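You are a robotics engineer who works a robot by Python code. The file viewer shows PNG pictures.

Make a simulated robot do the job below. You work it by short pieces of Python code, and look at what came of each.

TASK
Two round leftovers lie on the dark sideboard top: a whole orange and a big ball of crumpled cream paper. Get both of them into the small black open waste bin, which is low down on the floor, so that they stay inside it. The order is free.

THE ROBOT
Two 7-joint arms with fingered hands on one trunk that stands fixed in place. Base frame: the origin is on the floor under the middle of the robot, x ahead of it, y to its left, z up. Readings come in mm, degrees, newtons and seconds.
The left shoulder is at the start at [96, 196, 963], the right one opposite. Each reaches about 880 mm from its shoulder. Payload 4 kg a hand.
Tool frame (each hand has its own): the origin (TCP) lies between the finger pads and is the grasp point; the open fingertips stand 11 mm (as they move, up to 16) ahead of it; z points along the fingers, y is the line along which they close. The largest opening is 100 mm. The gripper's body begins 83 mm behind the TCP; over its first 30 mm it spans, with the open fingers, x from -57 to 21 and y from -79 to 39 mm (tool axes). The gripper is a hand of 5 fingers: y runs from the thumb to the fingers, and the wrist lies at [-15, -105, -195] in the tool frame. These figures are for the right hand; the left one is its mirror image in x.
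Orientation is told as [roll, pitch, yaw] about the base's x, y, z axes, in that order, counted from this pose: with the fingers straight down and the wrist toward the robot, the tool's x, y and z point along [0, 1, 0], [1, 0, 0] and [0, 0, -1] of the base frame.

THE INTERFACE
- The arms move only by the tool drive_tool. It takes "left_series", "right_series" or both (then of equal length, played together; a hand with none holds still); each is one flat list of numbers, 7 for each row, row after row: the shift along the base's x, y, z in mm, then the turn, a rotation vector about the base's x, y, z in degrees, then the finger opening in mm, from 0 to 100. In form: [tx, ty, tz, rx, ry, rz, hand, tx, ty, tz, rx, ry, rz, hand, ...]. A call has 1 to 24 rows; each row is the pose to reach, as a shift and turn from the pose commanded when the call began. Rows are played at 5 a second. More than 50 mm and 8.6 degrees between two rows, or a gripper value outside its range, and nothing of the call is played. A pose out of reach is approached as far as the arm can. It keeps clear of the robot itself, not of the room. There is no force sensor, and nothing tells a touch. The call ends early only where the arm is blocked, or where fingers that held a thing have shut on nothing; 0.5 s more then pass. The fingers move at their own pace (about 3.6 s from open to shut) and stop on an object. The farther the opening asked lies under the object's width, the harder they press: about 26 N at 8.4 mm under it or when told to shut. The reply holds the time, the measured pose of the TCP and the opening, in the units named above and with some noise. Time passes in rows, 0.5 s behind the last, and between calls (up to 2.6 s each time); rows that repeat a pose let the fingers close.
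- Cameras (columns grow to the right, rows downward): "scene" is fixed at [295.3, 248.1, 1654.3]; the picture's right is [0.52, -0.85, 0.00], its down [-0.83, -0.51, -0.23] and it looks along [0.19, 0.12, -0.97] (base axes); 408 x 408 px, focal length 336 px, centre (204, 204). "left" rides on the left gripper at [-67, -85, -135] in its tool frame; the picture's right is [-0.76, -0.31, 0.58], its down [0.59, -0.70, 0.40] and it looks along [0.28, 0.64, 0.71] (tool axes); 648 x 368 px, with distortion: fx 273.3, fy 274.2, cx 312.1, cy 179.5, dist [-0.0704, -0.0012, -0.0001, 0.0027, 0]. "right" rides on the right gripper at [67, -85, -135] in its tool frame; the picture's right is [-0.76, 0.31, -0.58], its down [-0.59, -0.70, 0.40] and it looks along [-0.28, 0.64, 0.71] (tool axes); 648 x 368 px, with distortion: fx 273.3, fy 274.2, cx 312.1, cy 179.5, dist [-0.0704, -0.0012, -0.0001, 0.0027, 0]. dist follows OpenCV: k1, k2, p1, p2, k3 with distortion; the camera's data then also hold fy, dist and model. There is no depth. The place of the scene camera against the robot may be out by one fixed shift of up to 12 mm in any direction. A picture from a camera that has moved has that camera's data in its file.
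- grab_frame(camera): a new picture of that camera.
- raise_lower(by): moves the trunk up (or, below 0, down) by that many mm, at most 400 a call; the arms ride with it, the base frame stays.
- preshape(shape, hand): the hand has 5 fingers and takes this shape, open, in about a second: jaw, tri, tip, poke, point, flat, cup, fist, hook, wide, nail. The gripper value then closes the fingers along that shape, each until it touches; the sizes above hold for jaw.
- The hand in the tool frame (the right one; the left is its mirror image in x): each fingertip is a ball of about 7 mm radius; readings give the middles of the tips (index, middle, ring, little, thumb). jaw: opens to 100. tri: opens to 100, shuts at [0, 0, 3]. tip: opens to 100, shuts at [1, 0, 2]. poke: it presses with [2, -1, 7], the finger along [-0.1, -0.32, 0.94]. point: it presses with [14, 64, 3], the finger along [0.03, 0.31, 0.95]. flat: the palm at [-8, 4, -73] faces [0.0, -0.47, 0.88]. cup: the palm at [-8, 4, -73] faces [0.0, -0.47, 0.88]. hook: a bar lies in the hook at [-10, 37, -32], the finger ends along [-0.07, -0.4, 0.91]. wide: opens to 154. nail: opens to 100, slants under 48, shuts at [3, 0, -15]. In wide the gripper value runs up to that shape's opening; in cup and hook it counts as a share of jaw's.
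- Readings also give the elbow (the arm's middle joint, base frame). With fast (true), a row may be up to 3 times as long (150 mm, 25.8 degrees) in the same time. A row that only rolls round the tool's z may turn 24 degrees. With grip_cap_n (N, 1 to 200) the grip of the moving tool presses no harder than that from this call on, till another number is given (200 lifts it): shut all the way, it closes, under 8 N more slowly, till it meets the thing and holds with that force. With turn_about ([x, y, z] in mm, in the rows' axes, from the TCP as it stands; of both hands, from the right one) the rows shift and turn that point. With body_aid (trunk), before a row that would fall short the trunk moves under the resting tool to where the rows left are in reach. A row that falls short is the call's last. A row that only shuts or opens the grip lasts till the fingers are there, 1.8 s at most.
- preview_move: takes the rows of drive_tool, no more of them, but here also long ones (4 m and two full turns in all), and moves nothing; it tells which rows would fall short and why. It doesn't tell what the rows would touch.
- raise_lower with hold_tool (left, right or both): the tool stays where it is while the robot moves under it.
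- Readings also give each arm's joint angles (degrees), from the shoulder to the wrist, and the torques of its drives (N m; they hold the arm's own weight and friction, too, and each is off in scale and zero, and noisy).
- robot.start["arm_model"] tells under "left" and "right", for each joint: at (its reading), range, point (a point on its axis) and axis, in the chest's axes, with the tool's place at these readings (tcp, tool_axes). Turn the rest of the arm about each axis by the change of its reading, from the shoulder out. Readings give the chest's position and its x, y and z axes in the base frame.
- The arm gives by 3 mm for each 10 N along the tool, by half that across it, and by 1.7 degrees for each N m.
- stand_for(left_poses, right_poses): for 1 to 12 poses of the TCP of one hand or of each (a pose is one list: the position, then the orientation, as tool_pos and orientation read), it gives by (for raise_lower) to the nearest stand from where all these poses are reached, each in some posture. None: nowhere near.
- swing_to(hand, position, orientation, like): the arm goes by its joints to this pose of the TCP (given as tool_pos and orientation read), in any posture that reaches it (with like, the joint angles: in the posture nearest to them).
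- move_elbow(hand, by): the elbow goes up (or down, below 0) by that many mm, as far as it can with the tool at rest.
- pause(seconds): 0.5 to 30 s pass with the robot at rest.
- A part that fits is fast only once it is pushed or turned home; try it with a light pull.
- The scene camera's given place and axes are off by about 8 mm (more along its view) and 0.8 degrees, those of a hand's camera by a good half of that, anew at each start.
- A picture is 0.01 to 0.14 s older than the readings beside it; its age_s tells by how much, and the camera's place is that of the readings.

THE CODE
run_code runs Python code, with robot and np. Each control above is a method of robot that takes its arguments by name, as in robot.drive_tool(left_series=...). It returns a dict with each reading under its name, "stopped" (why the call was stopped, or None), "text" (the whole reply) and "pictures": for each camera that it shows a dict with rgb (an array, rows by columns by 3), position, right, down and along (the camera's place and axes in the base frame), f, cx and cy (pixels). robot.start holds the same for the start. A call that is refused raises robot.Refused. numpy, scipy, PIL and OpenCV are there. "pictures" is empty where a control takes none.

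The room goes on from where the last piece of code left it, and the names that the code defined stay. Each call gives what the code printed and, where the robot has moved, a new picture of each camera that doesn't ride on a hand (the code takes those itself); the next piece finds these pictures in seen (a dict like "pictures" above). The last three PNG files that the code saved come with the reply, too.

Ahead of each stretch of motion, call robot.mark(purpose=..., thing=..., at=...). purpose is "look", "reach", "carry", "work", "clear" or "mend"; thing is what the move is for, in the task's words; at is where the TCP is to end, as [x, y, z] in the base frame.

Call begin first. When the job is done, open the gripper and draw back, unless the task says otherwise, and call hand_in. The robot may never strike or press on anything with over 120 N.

Request:
begin()

```text
The code runs in /workdir/runs/start0.
t: 0.0
left_tool_pos: [376.8, 247.5, 521.1]
left_orientation: [0.0, 0.0, 0.0]
left_finger_gap: 99.9
left_shape: jaw
left_fingertips: [[-6.7, 54.5, -0.5], [10.9, 57.0, 4.7], [27.9, 57.7, -0.4], [43.5, 53.1, -20.9], [0.5, -57.8, 2.8]]
left_joint angles: [-15.4, 29.3, -0.7, 135.0, 11.3, -65.6, 22.9]
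left_joint torques: [1.21, 4.93, 3.04, 6.55, -0.33, 0.72, -0.03]
left_elbow: [-29.8, 365.2, 688.5]
right_tool_pos: [432.4, -127.0, 542.8]
right_orientation: [0.0, 0.1, 0.0]
right_finger_gap: 99.6
right_shape: jaw
right_fingertips: [[5.8, 55.3, -0.3], [-10.6, 57.3, 3.9], [-27.9, 56.3, 0.6], [-43.1, 52.9, -21.2], [0.8, -57.9, 4.0]]
right_joint angles: [2.6, 11.8, -17.8, 131.7, -6.0, -81.8, 21.3]
right_joint torques: [4.49, 1.31, 0.85, 6.8, -0.11, 0.65, -0.06]
right_elbow: [51.5, -258.5, 626.8]
trunk travel left (down, up): [-165.0, 582.0]
chest position: [77.2, 0.6, 967.6]
chest axes: [[0.9669, 0.0, -0.255], [0.0, 1.0, 0.0], [0.255, 0.0, 0.9669]]
at 0 s; pictures: scene
```

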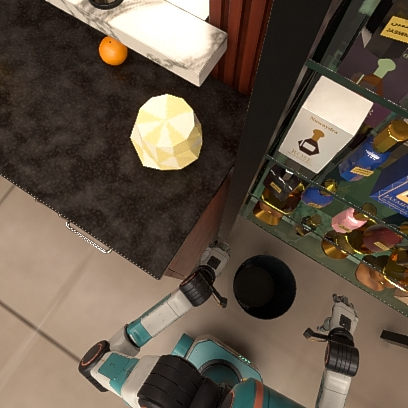

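```python
from PIL import Image
import json
print({k:v for k,v in robot.start.items() if k not in('pictures','text')})
P={}
for c in ['scene','left','right']:
    r=robot.grab_frame(camera=c)
    p=r['pictures'][c];P[c]=p
    print(c,{k:v for k,v in p.items() if k!='rgb'})
    im=Image.fromarray(p['rgb']); s=3 if c=='scene' else 2
    im.resize((im.width*s,im.height*s),Image.LANCZOS).save(f'{c}.png')
```

```text
{'stopped': None, 't': 0.0, 'left_tool_pos': [376.8, 247.5, 521.1], 'left_orientation': [0.0, 0.0, 0.0], 'left_finger_gap': 99.9, 'left_shape': 'jaw', 'left_fingertips': [[-6.7, 54.5, -0.5], [10.9, 57.0, 4.7], [27.9, 57.7, -0.4], [43.5, 53.1, -20.9], [0.5, -57.8, 2.8]], 'left_joint angles': [-15.4, 29.3, -0.7, 135.0, 11.3, -65.6, 22.9], 'left_joint torques': [1.21, 4.93, 3.04, 6.55, -0.33, 0.72, -0.03], 'left_elbow': [-29.8, 365.2, 688.5], 'right_tool_pos': [432.4, -127.0, 542.8], 'right_orientation': [0.0, 0.1, 0.0], 'right_finger_gap': 99.6, 'right_shape': 'jaw', 'right_fingertips': [[5.8, 55.3, -0.3], [-10.6, 57.3, 3.9], [-27.9, 56.3, 0.6], [-43.1, 52.9, -21.2], [0.8, -57.9, 4.0]], 'right_joint angles': [2.6, 11.8, -17.8, 131.7, -6.0, -81.8, 21.3], 'right_joint torques': [4.49, 1.31, 0.85, 6.8, -0.11, 0.65, -0.06], 'right_elbow': [51.5, -258.5, 626.8], 'trunk travel left (down, up)': [-165.0, 582.0], 'chest position': [77.2, 0.6, 967.6], 'chest axes': [[0.9669, 0.0, -0.255], [0.0, 1.0, 0.0], [0.255, 0.0, 0.9669]], 'arm_model': {'left': {'at': [-15.37, 29.31, -0.71, 135.05, 11.33, -65.62, 22.87], 'range': [[-66.0, 170.0], [-23.0, 147.0], [-147.0, 147.0], [2.0, 144.0], [-164.0, 164.0], [-115.0, 115.0], [-172.0, 172.0]], 'point': [[19.6, 125.2, 0.2], [19.6, 196.1, 0.2], [-4.2, 246.5, -86.3], [-30.3, 363.8, -296.6], [70.9, 338.2, -279.5], [252.7, 262.0, -192.5],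 [295.9, 262.0, -226.6]], 'axis': [[0.0, -1.0, 0.0], [0.9643, 0.0, -0.2648], [0.2309, -0.4895, 0.8409], [-0.1415, -0.8719, -0.4688], [-0.8435, 0.354, -0.4039], [-0.2405, -0.9214, -0.3053], [-0.7856, 0.0001, 0.6187]], 'slides': [False, False, False, False, False, False, False], 'tcp': [404.1, 246.9, -354.2], 'tool_axes': [[0.0001, 1.0, -0.0001], [0.9669, 0.0, 0.255], [0.255, -0.0001, -0.9669]]}, 'right': {'at': [2.64, 11.79, -17.85, 131.65, -6.05, -81.81, 21.33], 'range': [[-66.0, 170.0], [-23.0, 147.0], [-147.0, 147.0], [2.0, 144.0], [-164.0, 164.0], [-115.0, 115.0], [-172.0, 172.0]], 'point': [[19.6, -125.3, 0.2], [19.6, -196.2, 0.2], [24.3, -217.3, -100.5], [64.2, -257.2, -335.9], [153.7, -219.3, -294.1], [300.7, -141.8, -157.0], [343.9, -141.8, -191.1]], 'axis': [[0.0, -1.0, 0.0], [-0.9989, 0.0, -0.0463], [0.0454, -0.2044, -0.9778], [0.2971, -0.9318, 0.2085], [0.6825, 0.36, 0.6361], [0.2251, -0.9315, 0.2856], [0.7855, 0.0001, -0.6188]], 'slides': [False, False, False, False, False, False, False], 'tcp': [452.1, -126.8, -318.7], 'tool_axes': [[-0.0001, 1.0, 0.0001], [0.967, 0.0001, 0.2549], [0.2549, 0.0001, -0.967]]}}}
scene {'position': array([ 295.3,  248.1, 1654.3]), 'right': array([ 0.5227, -0.8525,  0.    ]), 'down': array([-0.83  , -0.5089, -0.2283]), 'along': array([ 0.1946,  0.1193, -0.9736]), 'f': 336.4, 'cx': 204.0, 'cy': 204.0, 'age_s': 0.112}
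left {'position': array([292.9, 179.9, 655.6]), 'right': array([-0.3075, -0.7566, -0.5772]), 'down': array([-0.704 ,  0.5889, -0.397 ]), 'along': array([ 0.6402,  0.2842, -0.7137]), 'f': 273.3, 'cx': 312.1, 'cy': 179.5, 'fy': 274.2, 'dist': array([-0.0704, -0.0012, -0.0001,  0.0027,  0.    ]), 'model': 'radial', 'age_s': 0.114}
right {'position': array([348. , -61.1, 679.1]), 'right': array([ 0.3079, -0.7566,  0.5769]), 'down': array([-0.7035, -0.5893, -0.3973]), 'along': array([ 0.6405, -0.2834, -0.7137]), 'f': 273.3, 'cx': 312.1, 'cy': 179.5, 'fy': 274.2, 'dist': array([-0.0704, -0.0012, -0.0001,  0.0027,  0.    ]), 'model': 'radial', 'age_s': 0.094}
at 0 s; pictures: scene.png, left.png, right.png
```

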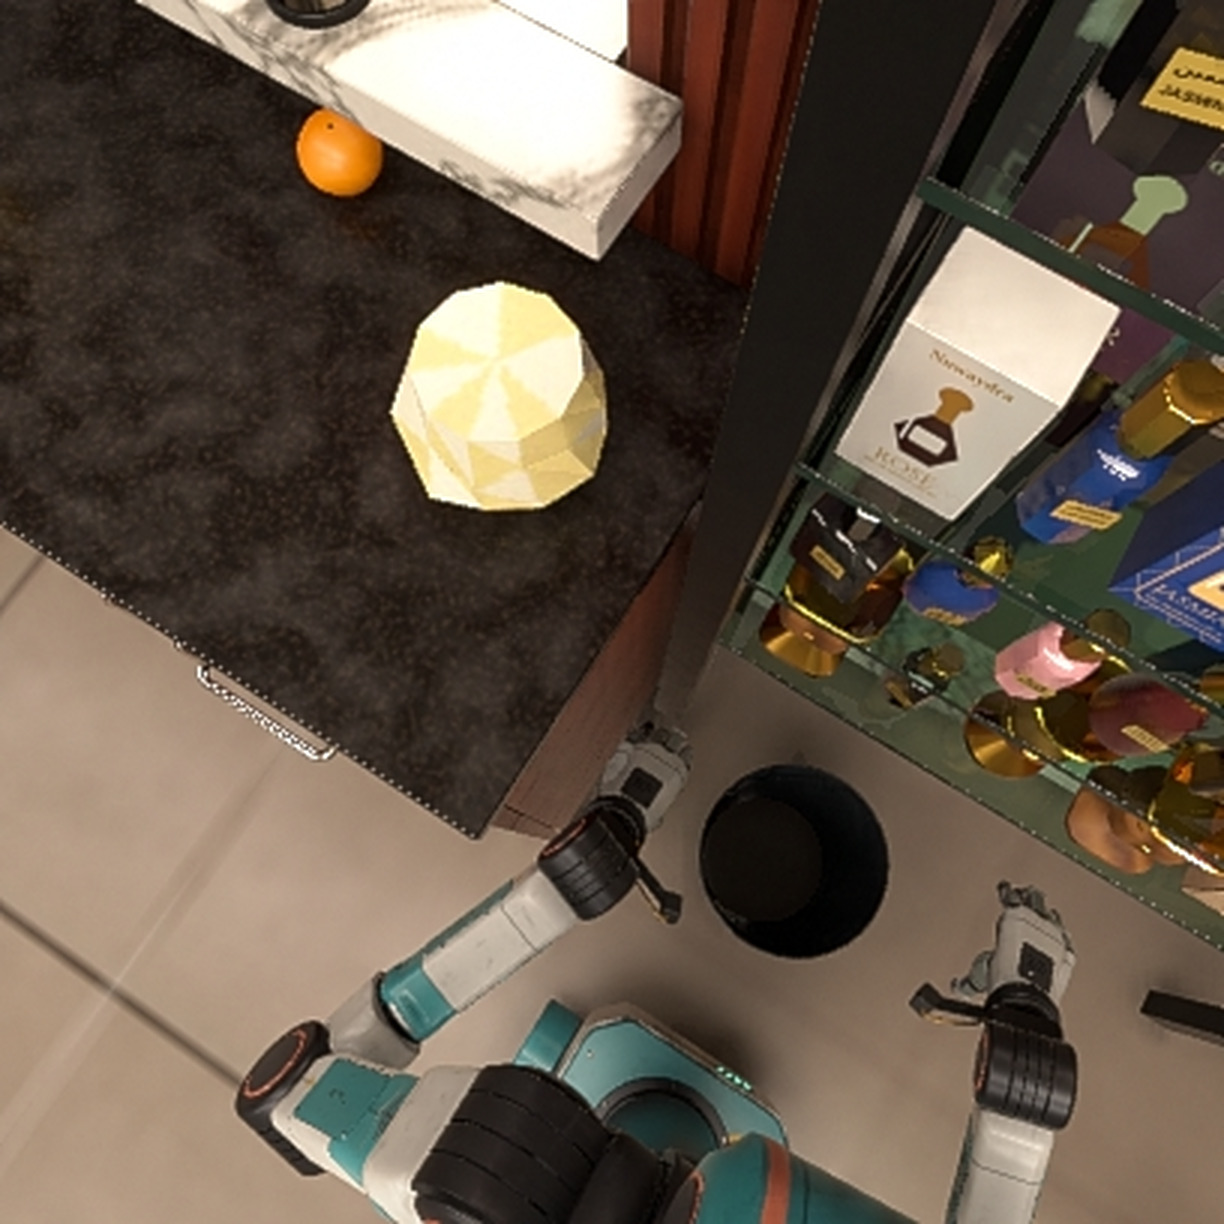

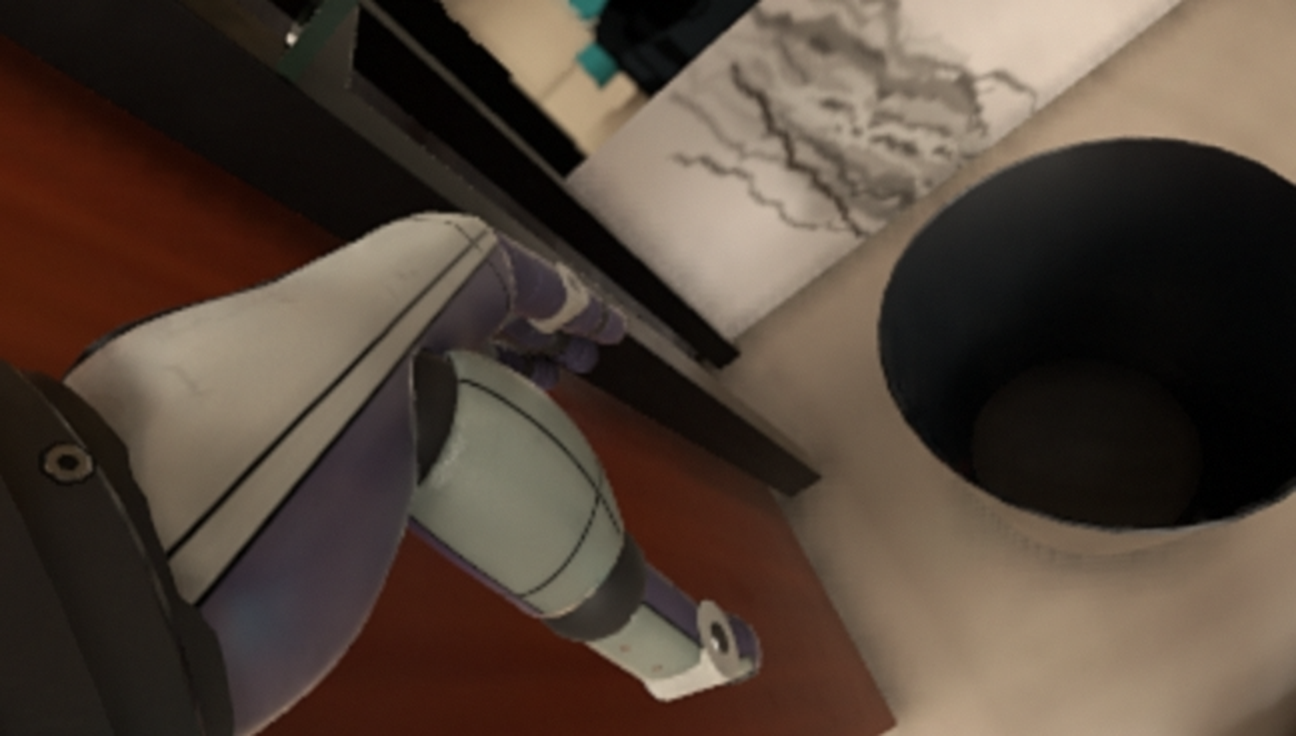

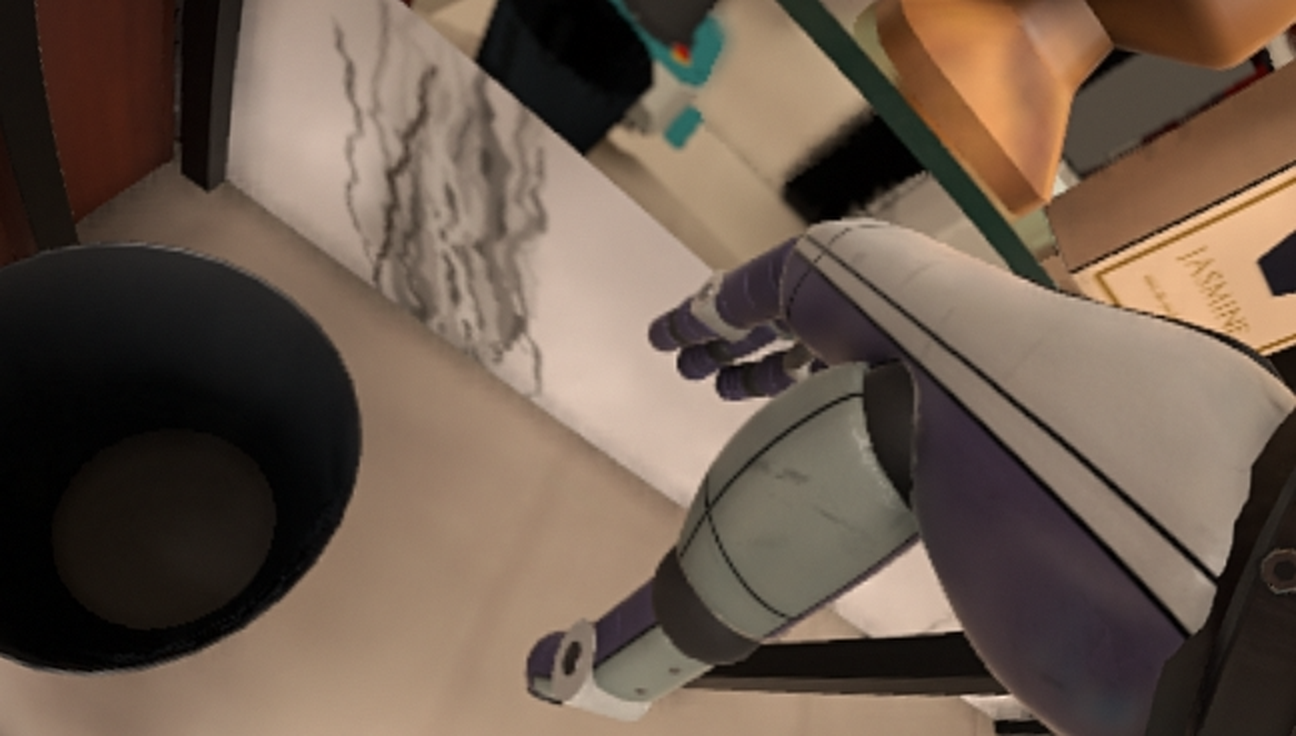

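```python
import cv2
def ray(p,u,v):
    if 'dist' in p:
        K=np.array([[p['f'],0,p['cx']],[0,p['fy'],p['cy']],[0,0,1]])
        x,y=cv2.undistortPointsIter(np.array([[[u,v]]],float),K,np.array(p['dist']),None,None,(3,100,1e-9))[0,0]
    else: x=(u-p['cx'])/p['f'];y=(v-p['cy'])/p['f']
    d=np.array(p['along'])+x*np.array(p['right'])+y*np.array(p['down'])
    return np.array(p['position'],float),d/np.linalg.norm(d)
def onpl(p,u,v,val,ax=2):
    o,d=ray(p,u,v);return o+d*(val-o[ax])/d[ax]
def proj(p,X):
    X=np.atleast_2d(X)-p['position']
    c=np.stack([X@p['right'],X@p['down'],X@p['along']],1)
    if 'dist' in p:
        K=np.array([[p['f'],0,p['cx']],[0,p['fy'],p['cy']],[0,0,1]])
        return cv2.projectPoints(c,np.zeros(3),np.zeros(3),K,np.array(p['dist']))[0][:,0]
    return c[:,:2]/c[:,2:]*p['f']+[p['cx'],p['cy']]
def tri(rs):
    A=np.zeros((3,3));b=np.zeros(3)
    for o,d in rs:
        M=np.eye(3)-np.outer(d,d);A+=M;b+=M@o
    X=np.linalg.solve(A,b)
    return X,[np.linalg.norm(np.cross(X-o,d)) for o,d in rs]
np.set_printoptions(precision=1,suppress=True)
S,L,R=P['scene'],P['left'],P['right']
print('sideboard foot L',onpl(L,895/2,725/2,0),onpl(L,780/2,497/2,0))
print('post foot L',onpl(L,793/2,497/2,0),onpl(L,820/2,477/2,0))
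print('post2 foot',onpl(L,722/2,368/2,0),onpl(L,740/2,353/2,0),onpl(R,210/2,190/2,0),onpl(R,225/2,180/2,0))
print('side foot R',onpl(R,80/2,218/2,0),onpl(R,172/2,160/2,0))
print('scene foot',onpl(S,552/3,836/3,0),onpl(S,660/3,700/3,0))
for z in [700,750,800,850,900,950]:
    print(z,'corner',onpl(S,478/3,838/3,z),onpl(S,700/3,500/3,z),onpl(S,0,522/3,z),'ball',onpl(S,499/3,397/3,z+70),'or',onpl(S,339/3,153/3,z+35))
from scipy.optimize import least_squares
rim={'scene':[(700/3,860/3),(795/3,765/3),(888/3,865/3),(797/3,958/3),(728/3,793/3),(862/3,795/3),(862/3,928/3),(728/3,925/3)],
'left':[(878/2,330/2),(1130/2,138/2),(1130/2,530/2),(1290/2,180/2),(1290/2,490/2),(950/2,470/2),(950/2,200/2)],
'right':[(120/2,243/2),(361/2,430/2),(90/2,673/2),(0,265/2),(0,660/2),(280/2,595/2),(290/2,300/2)]}
def f(q):
    return [np.linalg.norm(onpl(P[c],u,v,q[2])[:2]-q[:2])-q[3] for c in rim for u,v in rim[c]]
s=least_squares(f,[400,50,250,120]);print(s.x,s.fun)
```

```text
sideboard foot L [285.  334.5   0. ] [542.5 324.7   0. ]
post foot L [533.9 310.6   0. ] [537.2 270.    0. ]
post2 foot [749.5 306.    0. ] [752.1 272.3   0. ] [750.7 275.4   0. ] [775.8 275.1  -0. ]
side foot R [621.3 335.9   0. ] [752.5 333.6   0. ]
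scene foot [261.9 340.2   0. ] [540.2 305.3   0. ]
700 corner [238.8 358.5 700. ] [629.7 350.2 700. ] [246.9 930.5 700. ] ball [594.4 557.1 770. ] or [750.5 862.6 735. ]
750 corner [241.8 352.7 750. ] [612.2 344.8 750. ] [249.4 894.8 750. ] ball [577.5 539.6 820. ] or [725.8 829.2 785. ]
800 corner [244.7 346.9 800. ] [594.7 339.5 800. ] [252. 859. 800.] ball [560.6 522.1 870. ] or [701.  795.7 835. ]
850 corner [247.7 341.1 850. ] [577.1 334.1 850. ] [254.5 823.3 850. ] ball [543.7 504.7 920. ] or [676.3 762.3 885. ]
900 corner [250.6 335.4 900. ] [559.6 328.8 900. ] [257.  787.5 900. ] ball [526.8 487.2 970. ] or [651.5 728.9 935. ]
950 corner [253.6 329.6 950. ] [542.1 323.4 950. ] [259.6 751.7 950. ] ball [ 509.9  469.7 1020. ] or [626.7 695.5 985. ]
[411.2  42.4 311.  120.9] [ 1.4 -4.6  0.1  5.1 -5.3 -1.   0.9  2.2  3.1 -2.6 -1.9 -3.9 -4.   2.8
  1.4  0.6  3.9 -1.8  1.1  0.1 -0.1  2.6]
at 0 s; pictures: none, as the robot has not moved
```

```python
def grab(c,n=1):
    ps=[robot.grab_frame(camera=c)['pictures'][c] for i in range(n)]
    p=dict(ps[-1]);p['rgb']=np.mean([q['rgb'] for q in ps],0).astype(np.uint8)
    for k in ['position','right','down','along']: p[k]=np.mean([q[k] for q in ps],0)
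    return p
def crop(p,box,s,name,g=1.0):
    a=(255*(p['rgb']/255.)**g).astype(np.uint8)
    im=Image.fromarray(a).crop(box);im.resize((int(im.width*s),int(im.height*s)),Image.BICUBIC).save(name)
S=grab('scene',8);S0=S
crop(S,(140,150,260,300),8,'a.png',0.6)
crop(S,(120,85,215,180),11,'b.png',1.8)
crop(S,(40,0,280,130),5,'c.png',0.6)
```

```text
at 0 s; pictures: a.png, b.png, c.png
```

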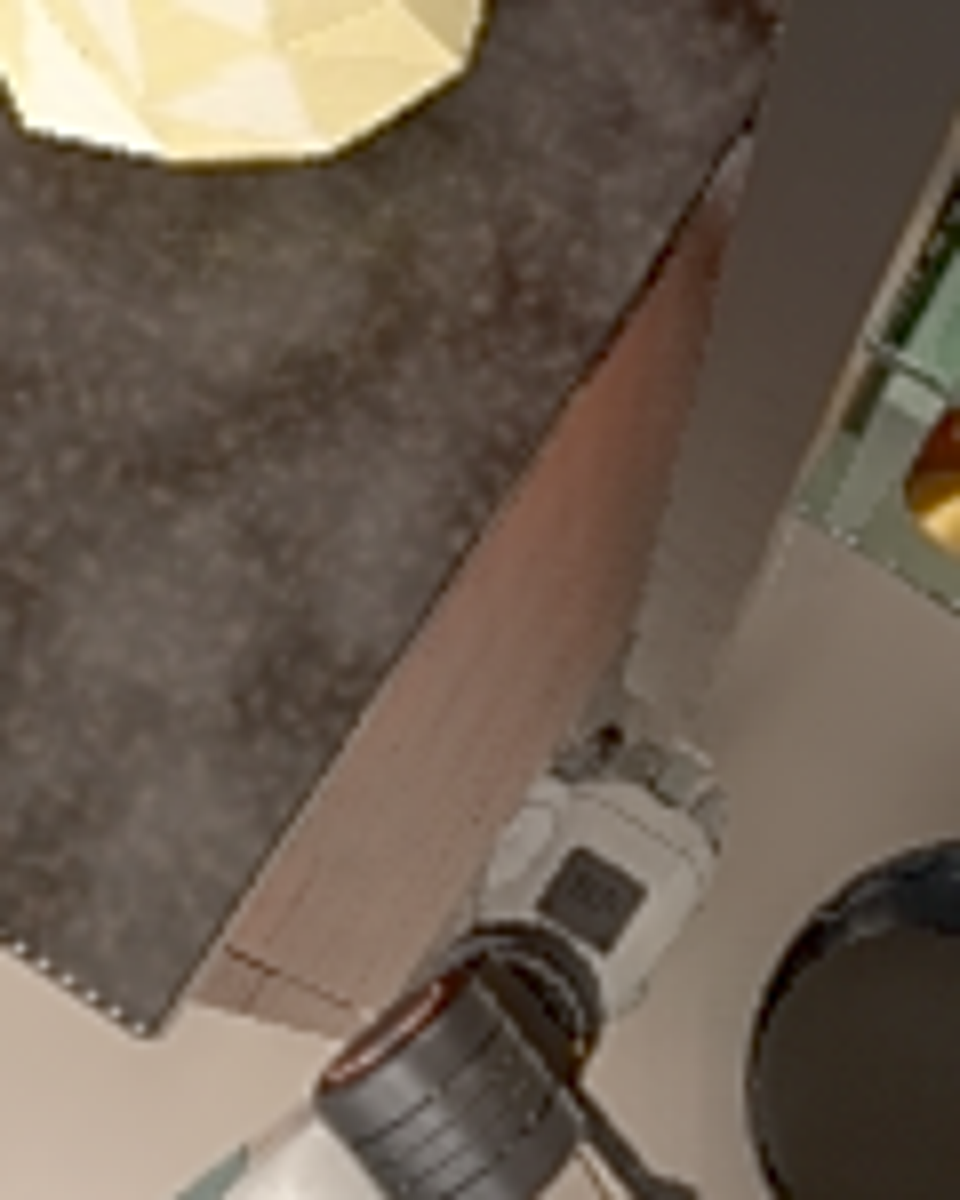

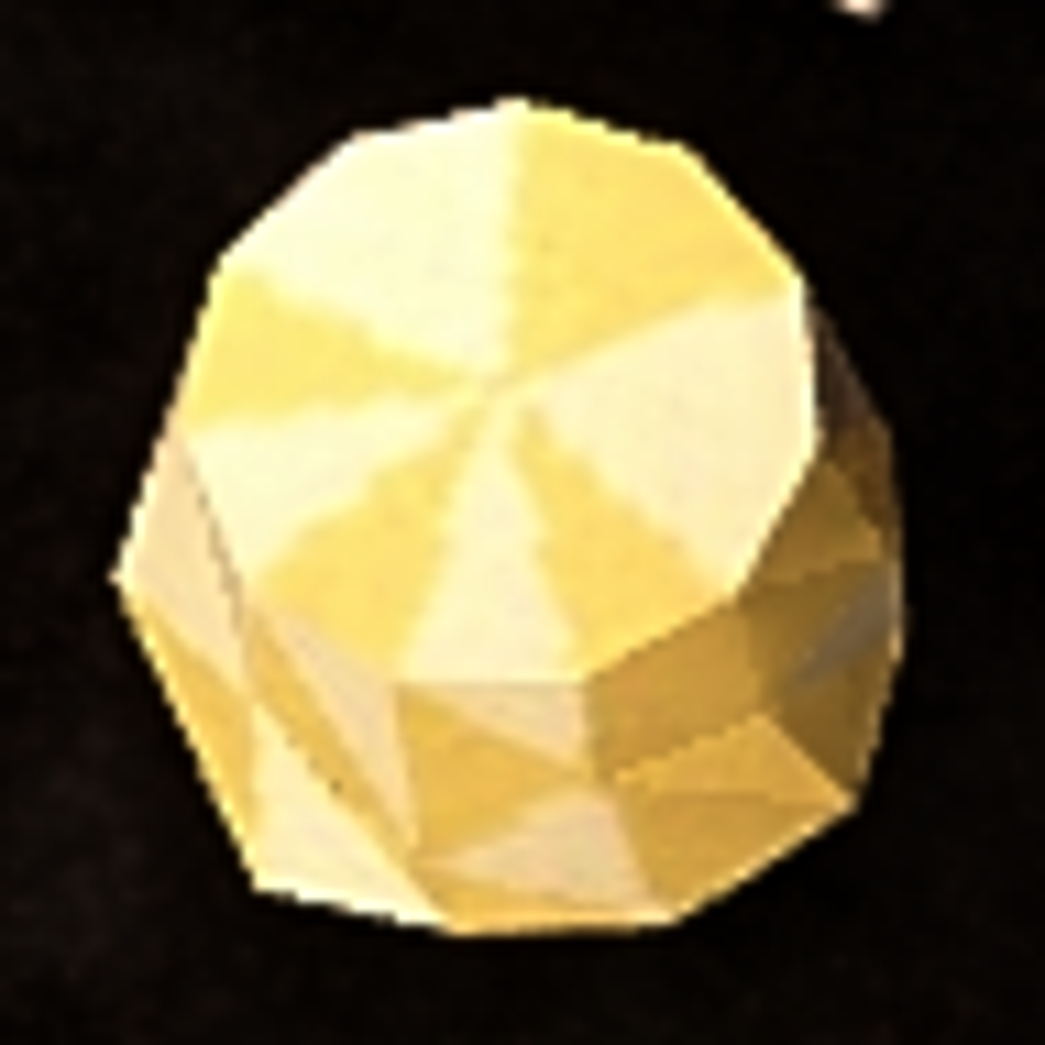

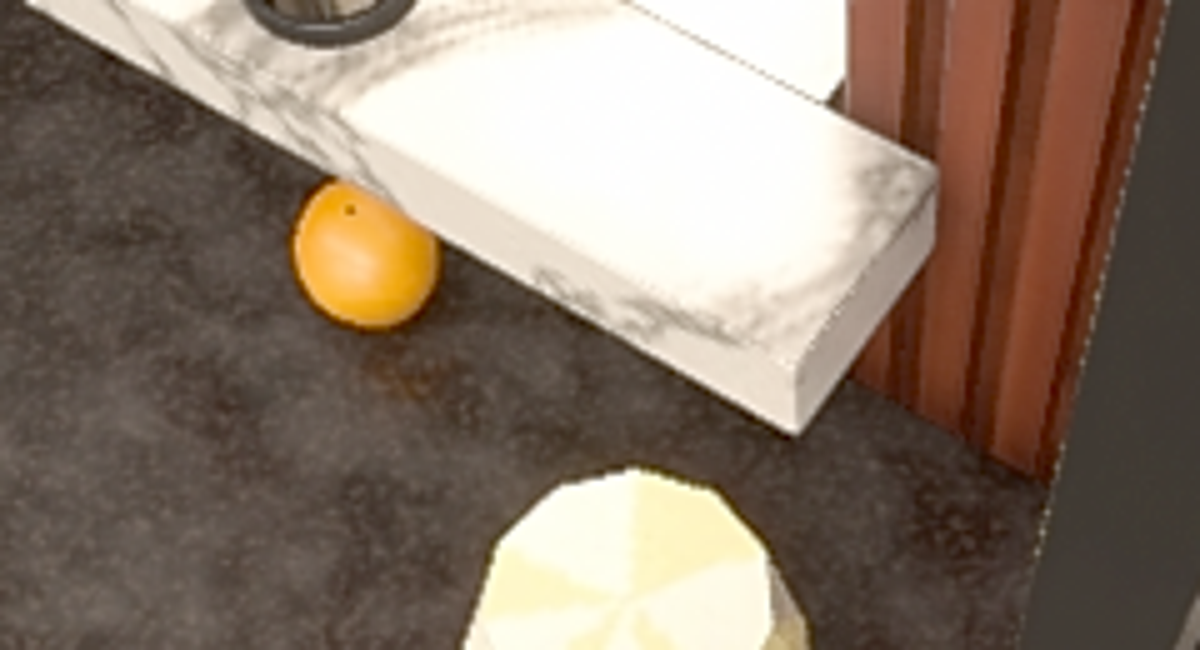

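```python
for z in [800,850,900,950]:
    a=onpl(S,247,95.6,z);b=onpl(S,210,76,z)
    t=onpl(S,227,33.6,a[0],0);bt=onpl(S,227,48,a[0],0)
    print(z,'back',a,b,'shelf back',t,bt,'front',onpl(S,199.6,73,t[2]),onpl(S,199.6,87,bt[2]),onpl(S,46,1,bt[2]))
# glass shelves front-left corners
for uv in [(920/3,183/3),(797/3,467/3),(747/3,578/3),(722/3,645/3)]:
    print([onpl(S,*uv,x,0) for x in (540,560,580)])
# post edges
for uv in [(820/3,2/3),(750/3,290/3),(700/3,500/3),(995/3,2/3),(800/3,440/3),(720/3,640/3)]:
    print('post',onpl(S,*uv,536,0),onpl(S,*uv,575,0))
```

```text
800 back [797.3 413.6 800. ] [796.  534.9 800. ] shelf back [797.3 494.  992.5] [797.3 490.4 946.3] front [677.6 493.9 992.5] [672.5 491.5 946.3] [676.5 948.5 946.3]
850 back [767.9 403.9 850. ] [766.7 518.2 850. ] shelf back [ 767.9  479.6 1031.2] [767.9 476.3 987.7] front [ 655.2  479.5 1031.2] [650.5 477.3 987.7] [654.1 907.5 987.7]
900 back [738.5 394.2 900. ] [737.4 501.4 900. ] shelf back [ 738.5  465.2 1069.9] [ 738.5  462.1 1029.2] front [ 632.8  465.2 1069.9] [ 628.4  463.  1029.2] [ 631.8  866.5 1029.2]
950 back [709.2 384.5 950. ] [708.1 484.6 950. ] shelf back [ 709.2  450.8 1108.7] [ 709.2  447.9 1070.6] front [ 610.4  450.8 1108.7] [ 606.3  448.8 1070.6] [ 609.5  825.5 1070.6]
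[array([ 540. ,  274.2, 1350.9]), array([ 560. ,  276.4, 1326.1]), array([ 580. ,  278.5, 1301.3])]
[array([ 540. ,  269.7, 1092.4]), array([ 560. ,  271.5, 1046.4]), array([ 580. ,  273.2, 1000.5])]
[array([540. , 266.8, 846.2]), array([560. , 268.4, 780.1]), array([580. , 269.9, 714.1])]
[array([540. , 258.7, 584.6]), array([560. , 259.6, 497.2]), array([580. , 260.5, 409.8])]
post [ 536.   323.3 1404.1] [ 575.   335.5 1363.6]
post [ 536.   323.  1245.9] [ 575.   335.1 1179.7]
post [536.  321.6 967.4] [575.  333.5 856.1]
post [ 536.   275.9 1429.5] [ 575.   280.4 1393.1]
post [ 536.   274.3 1135.2] [ 575.   278.6 1051.1]
post [536.  262.9 617.5] [575.  265.3 449.6]
at 0 s; pictures: none, as the robot has not moved
```

```python
from scipy.spatial.transform import Rotation as Ro, Slerp
R0=np.array([[0,1,0],[1,0,0],[0,0,-1]],float).T
def o2R(o): return Ro.from_euler('xyz',o,degrees=True).as_matrix()@R0
def R2o(M): return Ro.from_matrix(M@R0.T).as_euler('xyz',degrees=True)
AM=robot.start['arm_model']
def fk(h,q,cp,ca):
    m=AM[h];Rm=np.eye(3);t=np.zeros(3);pts=[]
    for i in range(7):
        p=np.array(m['point'][i]);a=np.array(m['axis'][i]);a=a/np.linalg.norm(a)
        pts.append(Rm@p+t)
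        Ri=Ro.from_rotvec(a*np.radians(q[i]-m['at'][i])).as_matrix()
        t=t+Rm@(p-Ri@p);Rm=Rm@Ri
    C=np.array(ca).T
    return C@(Rm@np.array(m['tcp'])+t)+cp, C@Rm@np.array(m['tool_axes']).T, np.array(pts)@C.T+cp
st=robot.start
print(fk('left',st['left_joint angles'],np.array(st['chest position']),st['chest axes']))
for x in (540,560,580):
    print(onpl(R,810/2,0,x,0),onpl(R,1055/2,283/2,x,0),onpl(L,283/2,70/2,x,0))
def side(az,th,roll=0):
    # left hand, thumb side up; tool z at azimuth az, th below the level
    a,t=np.radians([az,th])
    z=np.array([np.cos(a)*np.cos(t),np.sin(a)*np.cos(t),-np.sin(t)]);y=np.array([-np.sin(a),np.cos(a),0]);x=np.cross(y,z)
    return np.stack([x,y,z],1)@Ro.from_euler('z',roll,degrees=True).as_matrix()
print(side(0,40),R2o(side(0,40)))
print(robot.stand_for(left_poses=[[664,745,920,*R2o(side(0,40))]]))
print(robot.stand_for(left_poses=[[664,745,920,*R2o(side(15,40))]]))
print(robot.stand_for(left_poses=[[411,42,280,0,20,-30]]))
print(robot.preview_move(left_series=[0,-50,40,0,0,0,100]))
```

```text
(array([377.4, 247.8, 521.7]), array([[-0.,  1., -0.],
       [ 1.,  0.,  0.],
       [ 0., -0., -1.]]), array([[ 96.2, 125.8, 962.8],
       [ 96.2, 196.7, 962.8],
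       [ 51.1, 247.1, 885.2],
       [-27.9, 364.4, 688.6],
       [ 74.3, 338.8, 679.2],
       [272.4, 262.7, 716.7],
       [305.4, 262.8, 672.7]]))
[540.  -84.3 641.7] [ 540.  -219.3  644.2] [540.  271.3 634. ]
[560.  -86.7 637.8] [ 560.  -235.8  640.6] [560.  278.6 632.2]
[580.  -89.1 633.9] [ 580.  -252.3  637. ] [580.  286.  630.5]
[[-0.6  0.   0.8]
 [ 0.   1.   0. ]
 [-0.8  0.  -0.6]] [-50.   0.  90.]
{'stopped': None, 'text': 'by: 0.0', 'by': 0.0, 'pictures': {}}
{'stopped': None, 'text': 'by: 0.0', 'by': 0.0, 'pictures': {}}
{'stopped': None, 'text': 'by: -100.0', 'by': -100.0, 'pictures': {}}
{'stopped': None, 'text': 'every row is in reach\nleft fingertips at the last pose, as now bent (base frame): [[432.0, 191.0, 562.0], [434.0, 208.0, 558.0], [435.0, 225.0, 562.0], [430.0, 240.0, 583.0], [319.0, 197.0, 559.0]]', 'every row is in reach': '', 'left fingertips at the last pose, as now bent (base frame)': [[432.0, 191.0, 562.0], [434.0, 208.0, 558.0], [435.0, 225.0, 562.0], [430.0, 240.0, 583.0], [319.0, 197.0, 559.0]], 'pictures': {}}
at 0 s; pictures: scene
```

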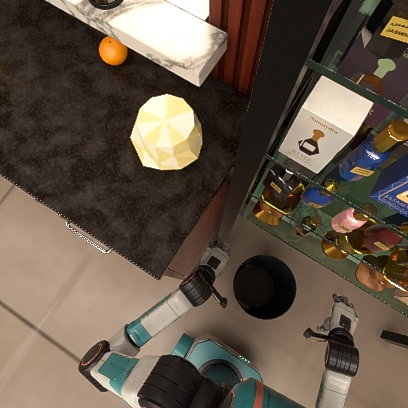

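```python
from scipy.interpolate import PchipInterpolator
cur=dict(robot.start)
def upd(r,show=True):
    cur.update({k:v for k,v in r.items() if k not in('pictures',)})
    if show:
        for k in ['stopped','t','left_tool_pos','left_orientation','left_finger_gap','left_joint angles','left_joint torques','left_elbow','right_tool_pos','right_elbow','chest position','chest axes','trunk travel left (down, up)']: print(k,r.get(k))
    return r
def plan(h,wps,step=35,astep=7,start=None):
    p0=np.array(cur[h+'_tool_pos']);M0=o2R(cur[h+'_orientation'])
    g0=wps[0][2] if start is None else start
    Pp=np.array([p0]+[w[0] for w in wps],float)-p0
    rv=[np.zeros(3)]
    for w in wps: rv.append(rv[-1] if w[1] is None else Ro.from_matrix(w[1]@M0.T).as_rotvec(degrees=True))
    Y=np.c_[Pp,np.array(rv),[g0]+[w[2] for w in wps]]
    d=np.maximum(np.linalg.norm(np.diff(Y[:,:3],axis=0),axis=1)/step,np.linalg.norm(np.diff(Y[:,3:6],axis=0),axis=1)/astep)+1e-3
    s=np.r_[0,np.cumsum(d)];F=PchipInterpolator(s,Y)
    n=max(2,int(np.ceil(s[-1]))+1)
    while True:
        w=np.minimum(1,np.minimum(np.arange(1,n+1),np.arange(n,0,-1))/2.5)
        rows=F(np.cumsum(w)/w.sum()*s[-1]);D=np.diff(np.vstack([Y[0],rows]),axis=0)
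        if np.linalg.norm(D[:,:3],axis=1).max()<=min(49,step*1.2) and np.linalg.norm(D[:,3:6],axis=1).max()<=min(8.4,astep*1.2):break
        n+=1
    rows[:,6]=np.clip(rows[:,6],Y[:,6].min(),Y[:,6].max())
    return np.round(rows,2)
def pv(h,rows):
    t=robot.preview_move(**{h+'_series':rows.ravel().tolist()})['text'];print(len(rows),t);return t.startswith('every row')
def go(h,rows,**k):
    return upd(robot.drive_tool(**{h+'_series':np.array(rows).ravel().tolist()},**k))
rows=plan('left',[([420,215,590],side(-35,50),100)])
if pv('left',rows):
    robot.mark(purpose='reach',thing='orange',at=[664,745,920])
    r=go('left',rows)
```

```text
11 every row is in reach
left fingertips at the last pose, as now bent (base frame): [[456.0, 257.0, 595.0], [448.0, 265.0, 581.0], [436.0, 274.0, 573.0], [413.0, 285.0, 579.0], [389.0, 166.0, 589.0]]
stopped None
t 2.5
left_tool_pos [420.7, 214.0, 590.2]
left_orientation [-40.1, -0.1, 55.0]
left_finger_gap 99.9
left_joint angles [-17.8, 7.2, -1.0, 141.2, -13.5, -59.4, 77.8]
left_joint torques [-0.42, 1.23, 1.1, 7.05, -0.55, 0.99, -0.05]
left_elbow [-61.6, 238.0, 657.1]
right_tool_pos [432.7, -127.0, 542.5]
right_elbow [51.5, -258.5, 626.8]
chest position [77.2, 0.5, 967.4]
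chest axes [[0.9669, 0.0, -0.2552], [0.0, 1.0, 0.0001], [0.2552, -0.0001, 0.9669]]
trunk travel left (down, up) [-165.0, 582.0]
at 3 s; pictures: scene
```

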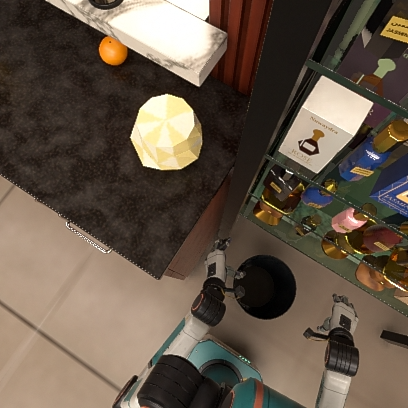

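```python
L1=grab('left',3)
r=upd(robot.raise_lower(by=280))
L2=grab('left',4);R2=grab('right',2)
FULL=(0,0,648,368)
crop(L1,FULL,2,'a.png',0.7);crop(L2,FULL,2,'b.png',0.7);crop(R2,FULL,2,'c.png',0.7)
print(L2['position'])
```

```text
stopped None
t 6.4
left_tool_pos [420.8, 213.9, 870.6]
left_orientation [-40.2, -0.2, 55.0]
left_finger_gap 99.9
left_joint angles [-17.2, 12.8, -4.8, 132.7, -12.9, -64.6, 82.8]
left_joint torques [3.97, 2.03, 1.59, 7.28, -0.54, 0.78, -0.11]
left_elbow [-48.9, 268.3, 919.4]
right_tool_pos [433.1, -127.3, 821.8]
right_elbow [38.6, -227.1, 902.2]
chest position [11.8, -0.9, 1247.3]
chest axes [[0.9993, 0.0, -0.0385], [0.0, 1.0, 0.0], [0.0385, 0.0, 0.9993]]
trunk travel left (down, up) [-445.0, 302.0]
[ 341.2  165.1 1015.2]
at 6 s; pictures: scene, a.png, b.png, c.png
```

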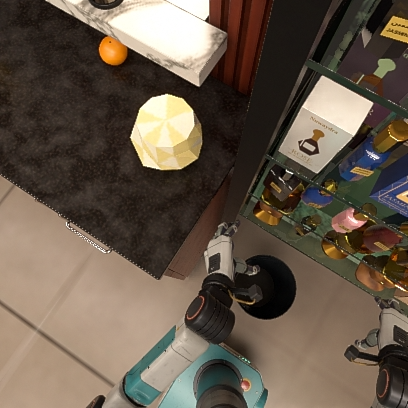

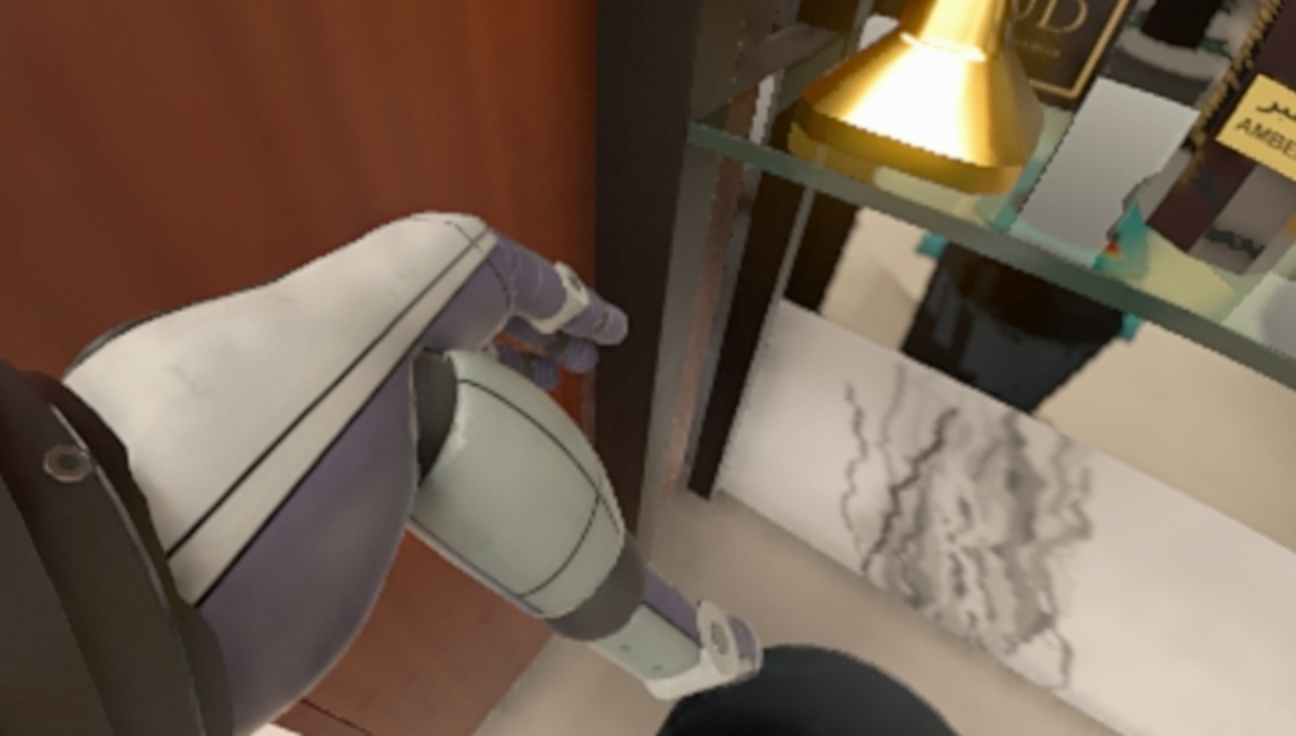

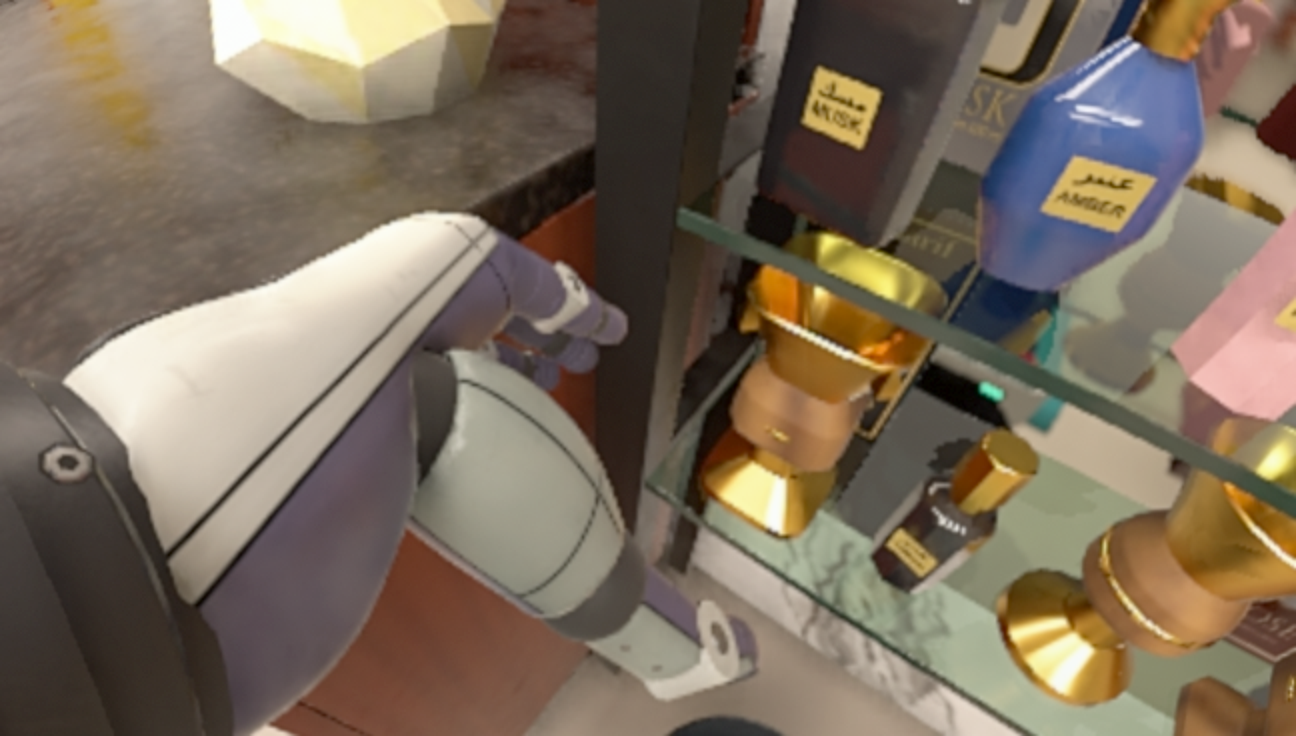

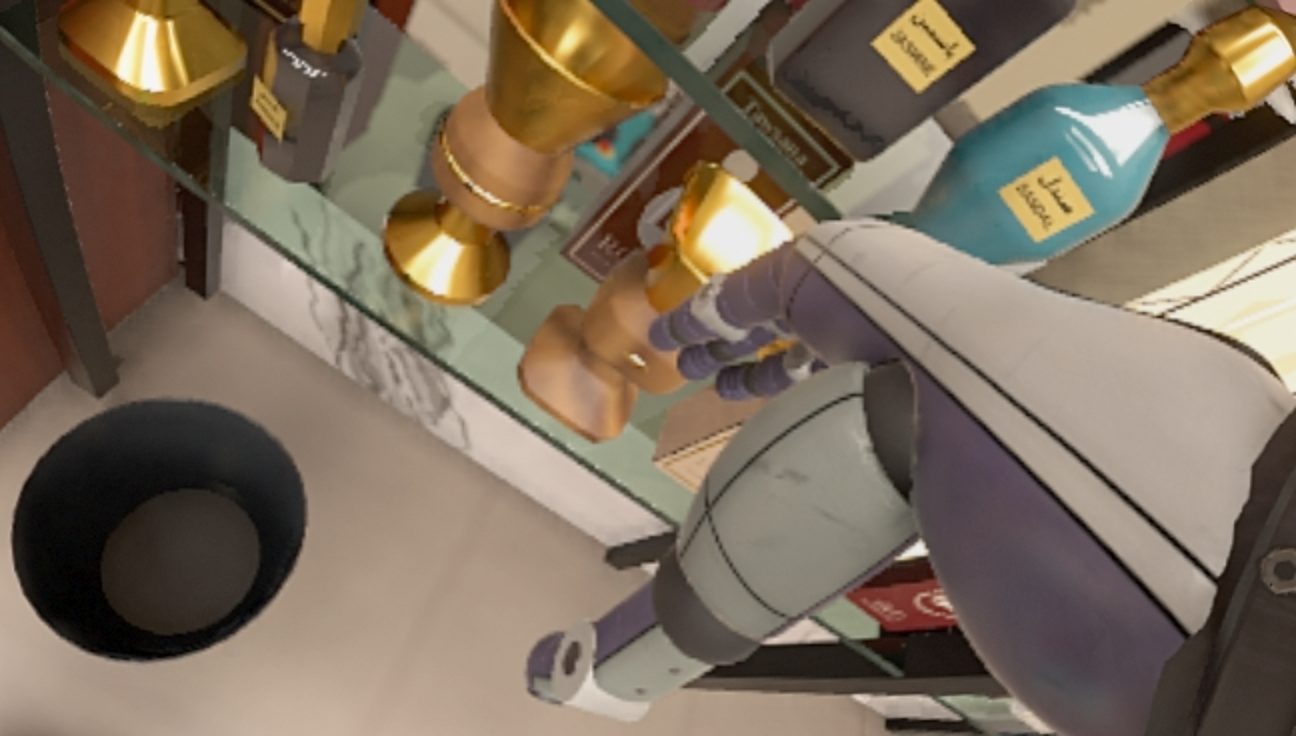

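```python
for y in (320,325,330,335,340):
    print(y,onpl(L2,595/2,146/2,y,1),onpl(L2,480/2,207/2,y,1),onpl(L2,595/2,189/2,y,1))
for z in (860,880,900,920):
    print(z,[onpl(L2,u/2,v/2,z) for u,v in [(307,120),(368,123),(435,112),(480,88)]])
print(tri([ray(L1,690/2,122/2),ray(L2,647/2,480/2),ray(R2,0,22/2)]))
print(tri([ray(L2,678/2,208/2),ray(S,747/3,577/3)]))
for az,th in [(-20,40),(0,40),(15,40),(0,30),(15,30),(25,35)]:
    print(az,th,robot.stand_for(left_poses=[[664,745,920,*R2o(side(az,th))]])['by'])
q=np.array(cur['left_joint angles'])
for e in (2,10,20,30,45,60,90,144):
    q[3]=e;_,_,pts=fk('left',q,np.zeros(3),np.eye(3));print(e,np.linalg.norm(pts[5]-pts[1]))
```

```text
320 [531.1 320.  899.4] [460.2 320.  899.6] [531.5 320.  877. ]
325 [537.3 325.  895.7] [464.  325.  895.9] [537.6 325.  872.6]
330 [543.4 330.  891.9] [467.8 330.  892.2] [543.8 330.  868.1]
335 [549.5 335.  888.2] [471.7 335.  888.4] [549.9 335.  863.6]
340 [555.7 340.  884.5] [475.5 340.  884.7] [556.1 340.  859.2]
860 [array([500.9, 546.7, 860. ]), array([524.1, 509.1, 860. ]), array([563.8, 488.7, 860. ]), array([613.5, 498.4, 860. ])]
880 [array([480.3, 497.5, 880. ]), array([500.5, 464.8, 880. ]), array([535.1, 447. , 880. ]), array([578.4, 455.5, 880. ])]
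900 [array([459.7, 448.4, 900. ]), array([477. , 420.5, 900. ]), array([506.5, 405.3, 900. ]), array([543.3, 412.5, 900. ])]
920 [array([439.2, 399.2, 920. ]), array([453.4, 376.1, 920. ]), array([477.8, 363.6, 920. ]), array([508.2, 369.5, 920. ])]
(array([542. , 274. , 638.1]), [np.float64(3.9748296896741344), np.float64(0.4469303004893725), np.float64(4.0064200758591895)])
(array([526.6, 267.5, 889.8]), [np.float64(1.5447422006522855), np.float64(1.544742200652301)])
-20 40 None
0 40 -300.0
15 40 -300.0
0 30 -300.0
15 30 -400.0
25 35 -400.0
2 660.9469057896326
10 662.7822514247188
20 660.5432367566648
30 653.2851149563298
45 633.118940258559
60 602.1404984882574
90 510.0588364840058
144 263.03200192852324
at 6 s; pictures: scene
```

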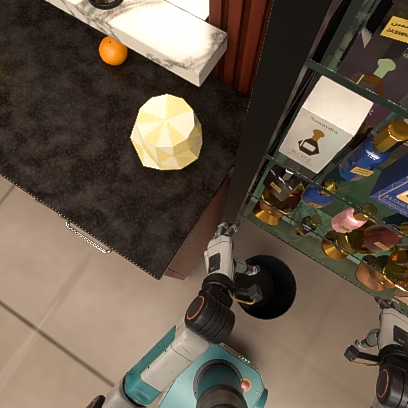

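```python
def camat(pos,M):
    p=dict(L2);Mc=o2R([-40.2,-0.2,55.0])
    p['position']=np.array(pos)+M@np.array([-67,-85,-135])
    for k in ['right','down','along']: p[k]=M@Mc.T@L2[k]
    return p
w=([435,280,1000],side(-5,55),100)
print(proj(camat(w[0],w[1]),[[529,484,965],[529,484,1035],[529,484,892],[460,525,965],[656,735,925]])*2)
rows=plan('left',[([430,225,950],side(-20,52),100),w])
if pv('left',rows):
    robot.mark(purpose='reach',thing='ball of crumpled cream paper',at=[529,484,985])
    r=go('left',rows)
    L3=grab('left',6);crop(L3,FULL,2,'a.png',1)
```

```text
[[641.1 182.6]
 [639.   68.5]
 [642.8 272.2]
 [519.6 178.7]
 [655.4  75.3]]
6 every row is in reach
left fingertips at the last pose, as now bent (base frame): [[444.0, 335.0, 1004.0], [433.0, 338.0, 991.0], [417.0, 340.0, 984.0], [392.0, 337.0, 993.0], [431.0, 223.0, 998.0]]
stopped None
t 8.1
left_tool_pos [434.2, 282.4, 997.2]
left_orientation [-34.9, 0.4, 84.9]
left_finger_gap 99.9
left_joint angles [8.9, 12.5, -7.6, 139.3, -28.4, -112.1, 88.2]
left_joint torques [9.07, 1.9, 1.5, 4.54, -0.57, 0.83, -0.04]
left_elbow [103.5, 267.0, 918.0]
right_tool_pos [433.1, -126.8, 821.8]
right_elbow [38.6, -227.1, 902.2]
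chest position [11.7, -0.9, 1247.4]
chest axes [[0.9993, 0.0, -0.0385], [0.0, 1.0, 0.0], [0.0385, 0.0, 0.9993]]
trunk travel left (down, up) [-445.0, 302.0]
at 8 s; pictures: scene, a.png
```

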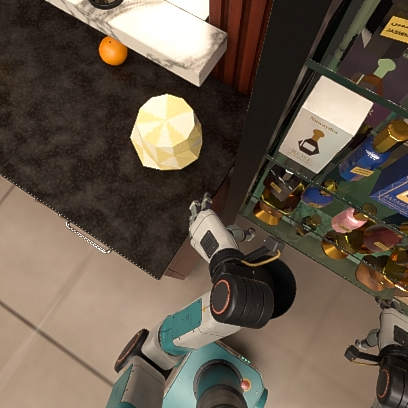

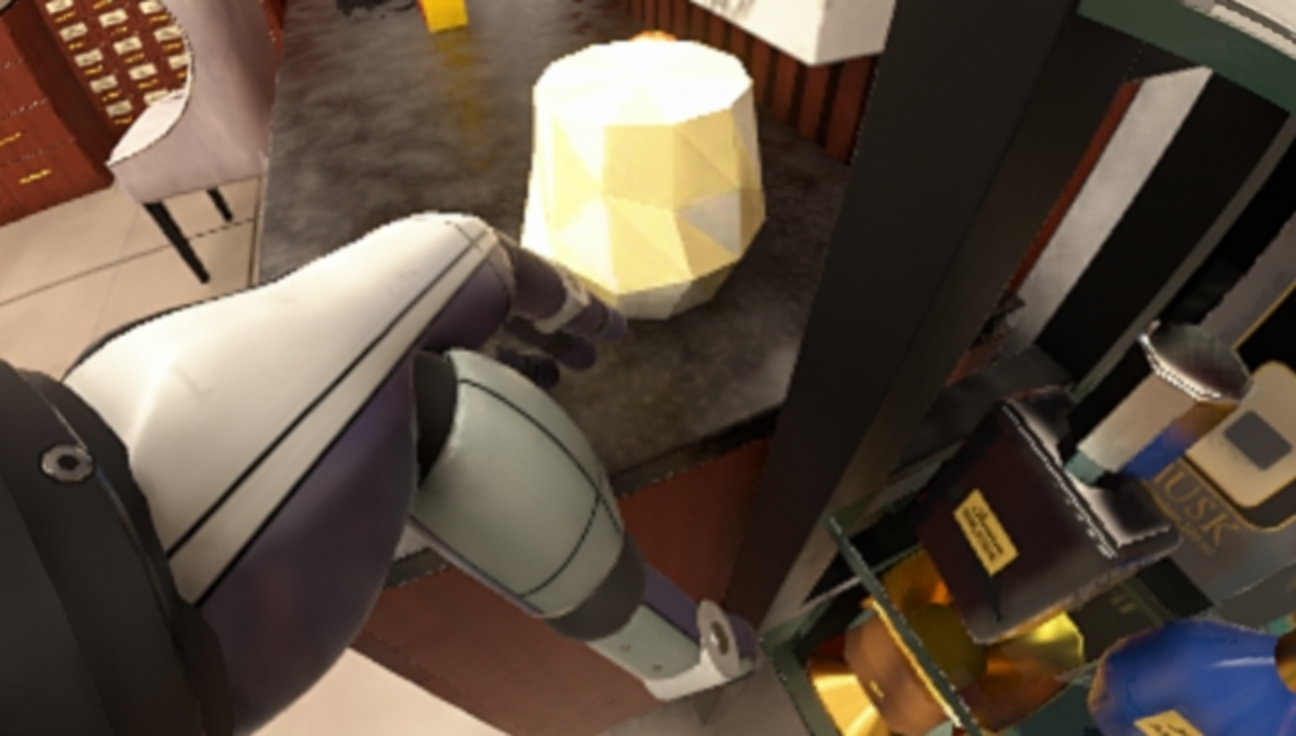

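```python
L3=grab('left',8)
crop(L3,(250,5,400,170),7,'a.png',2.5)
crop(S0,(120,85,215,180),11,'b.png',2.5)
crop(L2,(95,0,265,75),7,'c.png',1.5)
print(L3['position'])
```

```text
[ 404.   199.6 1147.5]
at 8 s; pictures: a.png, b.png, c.png
```

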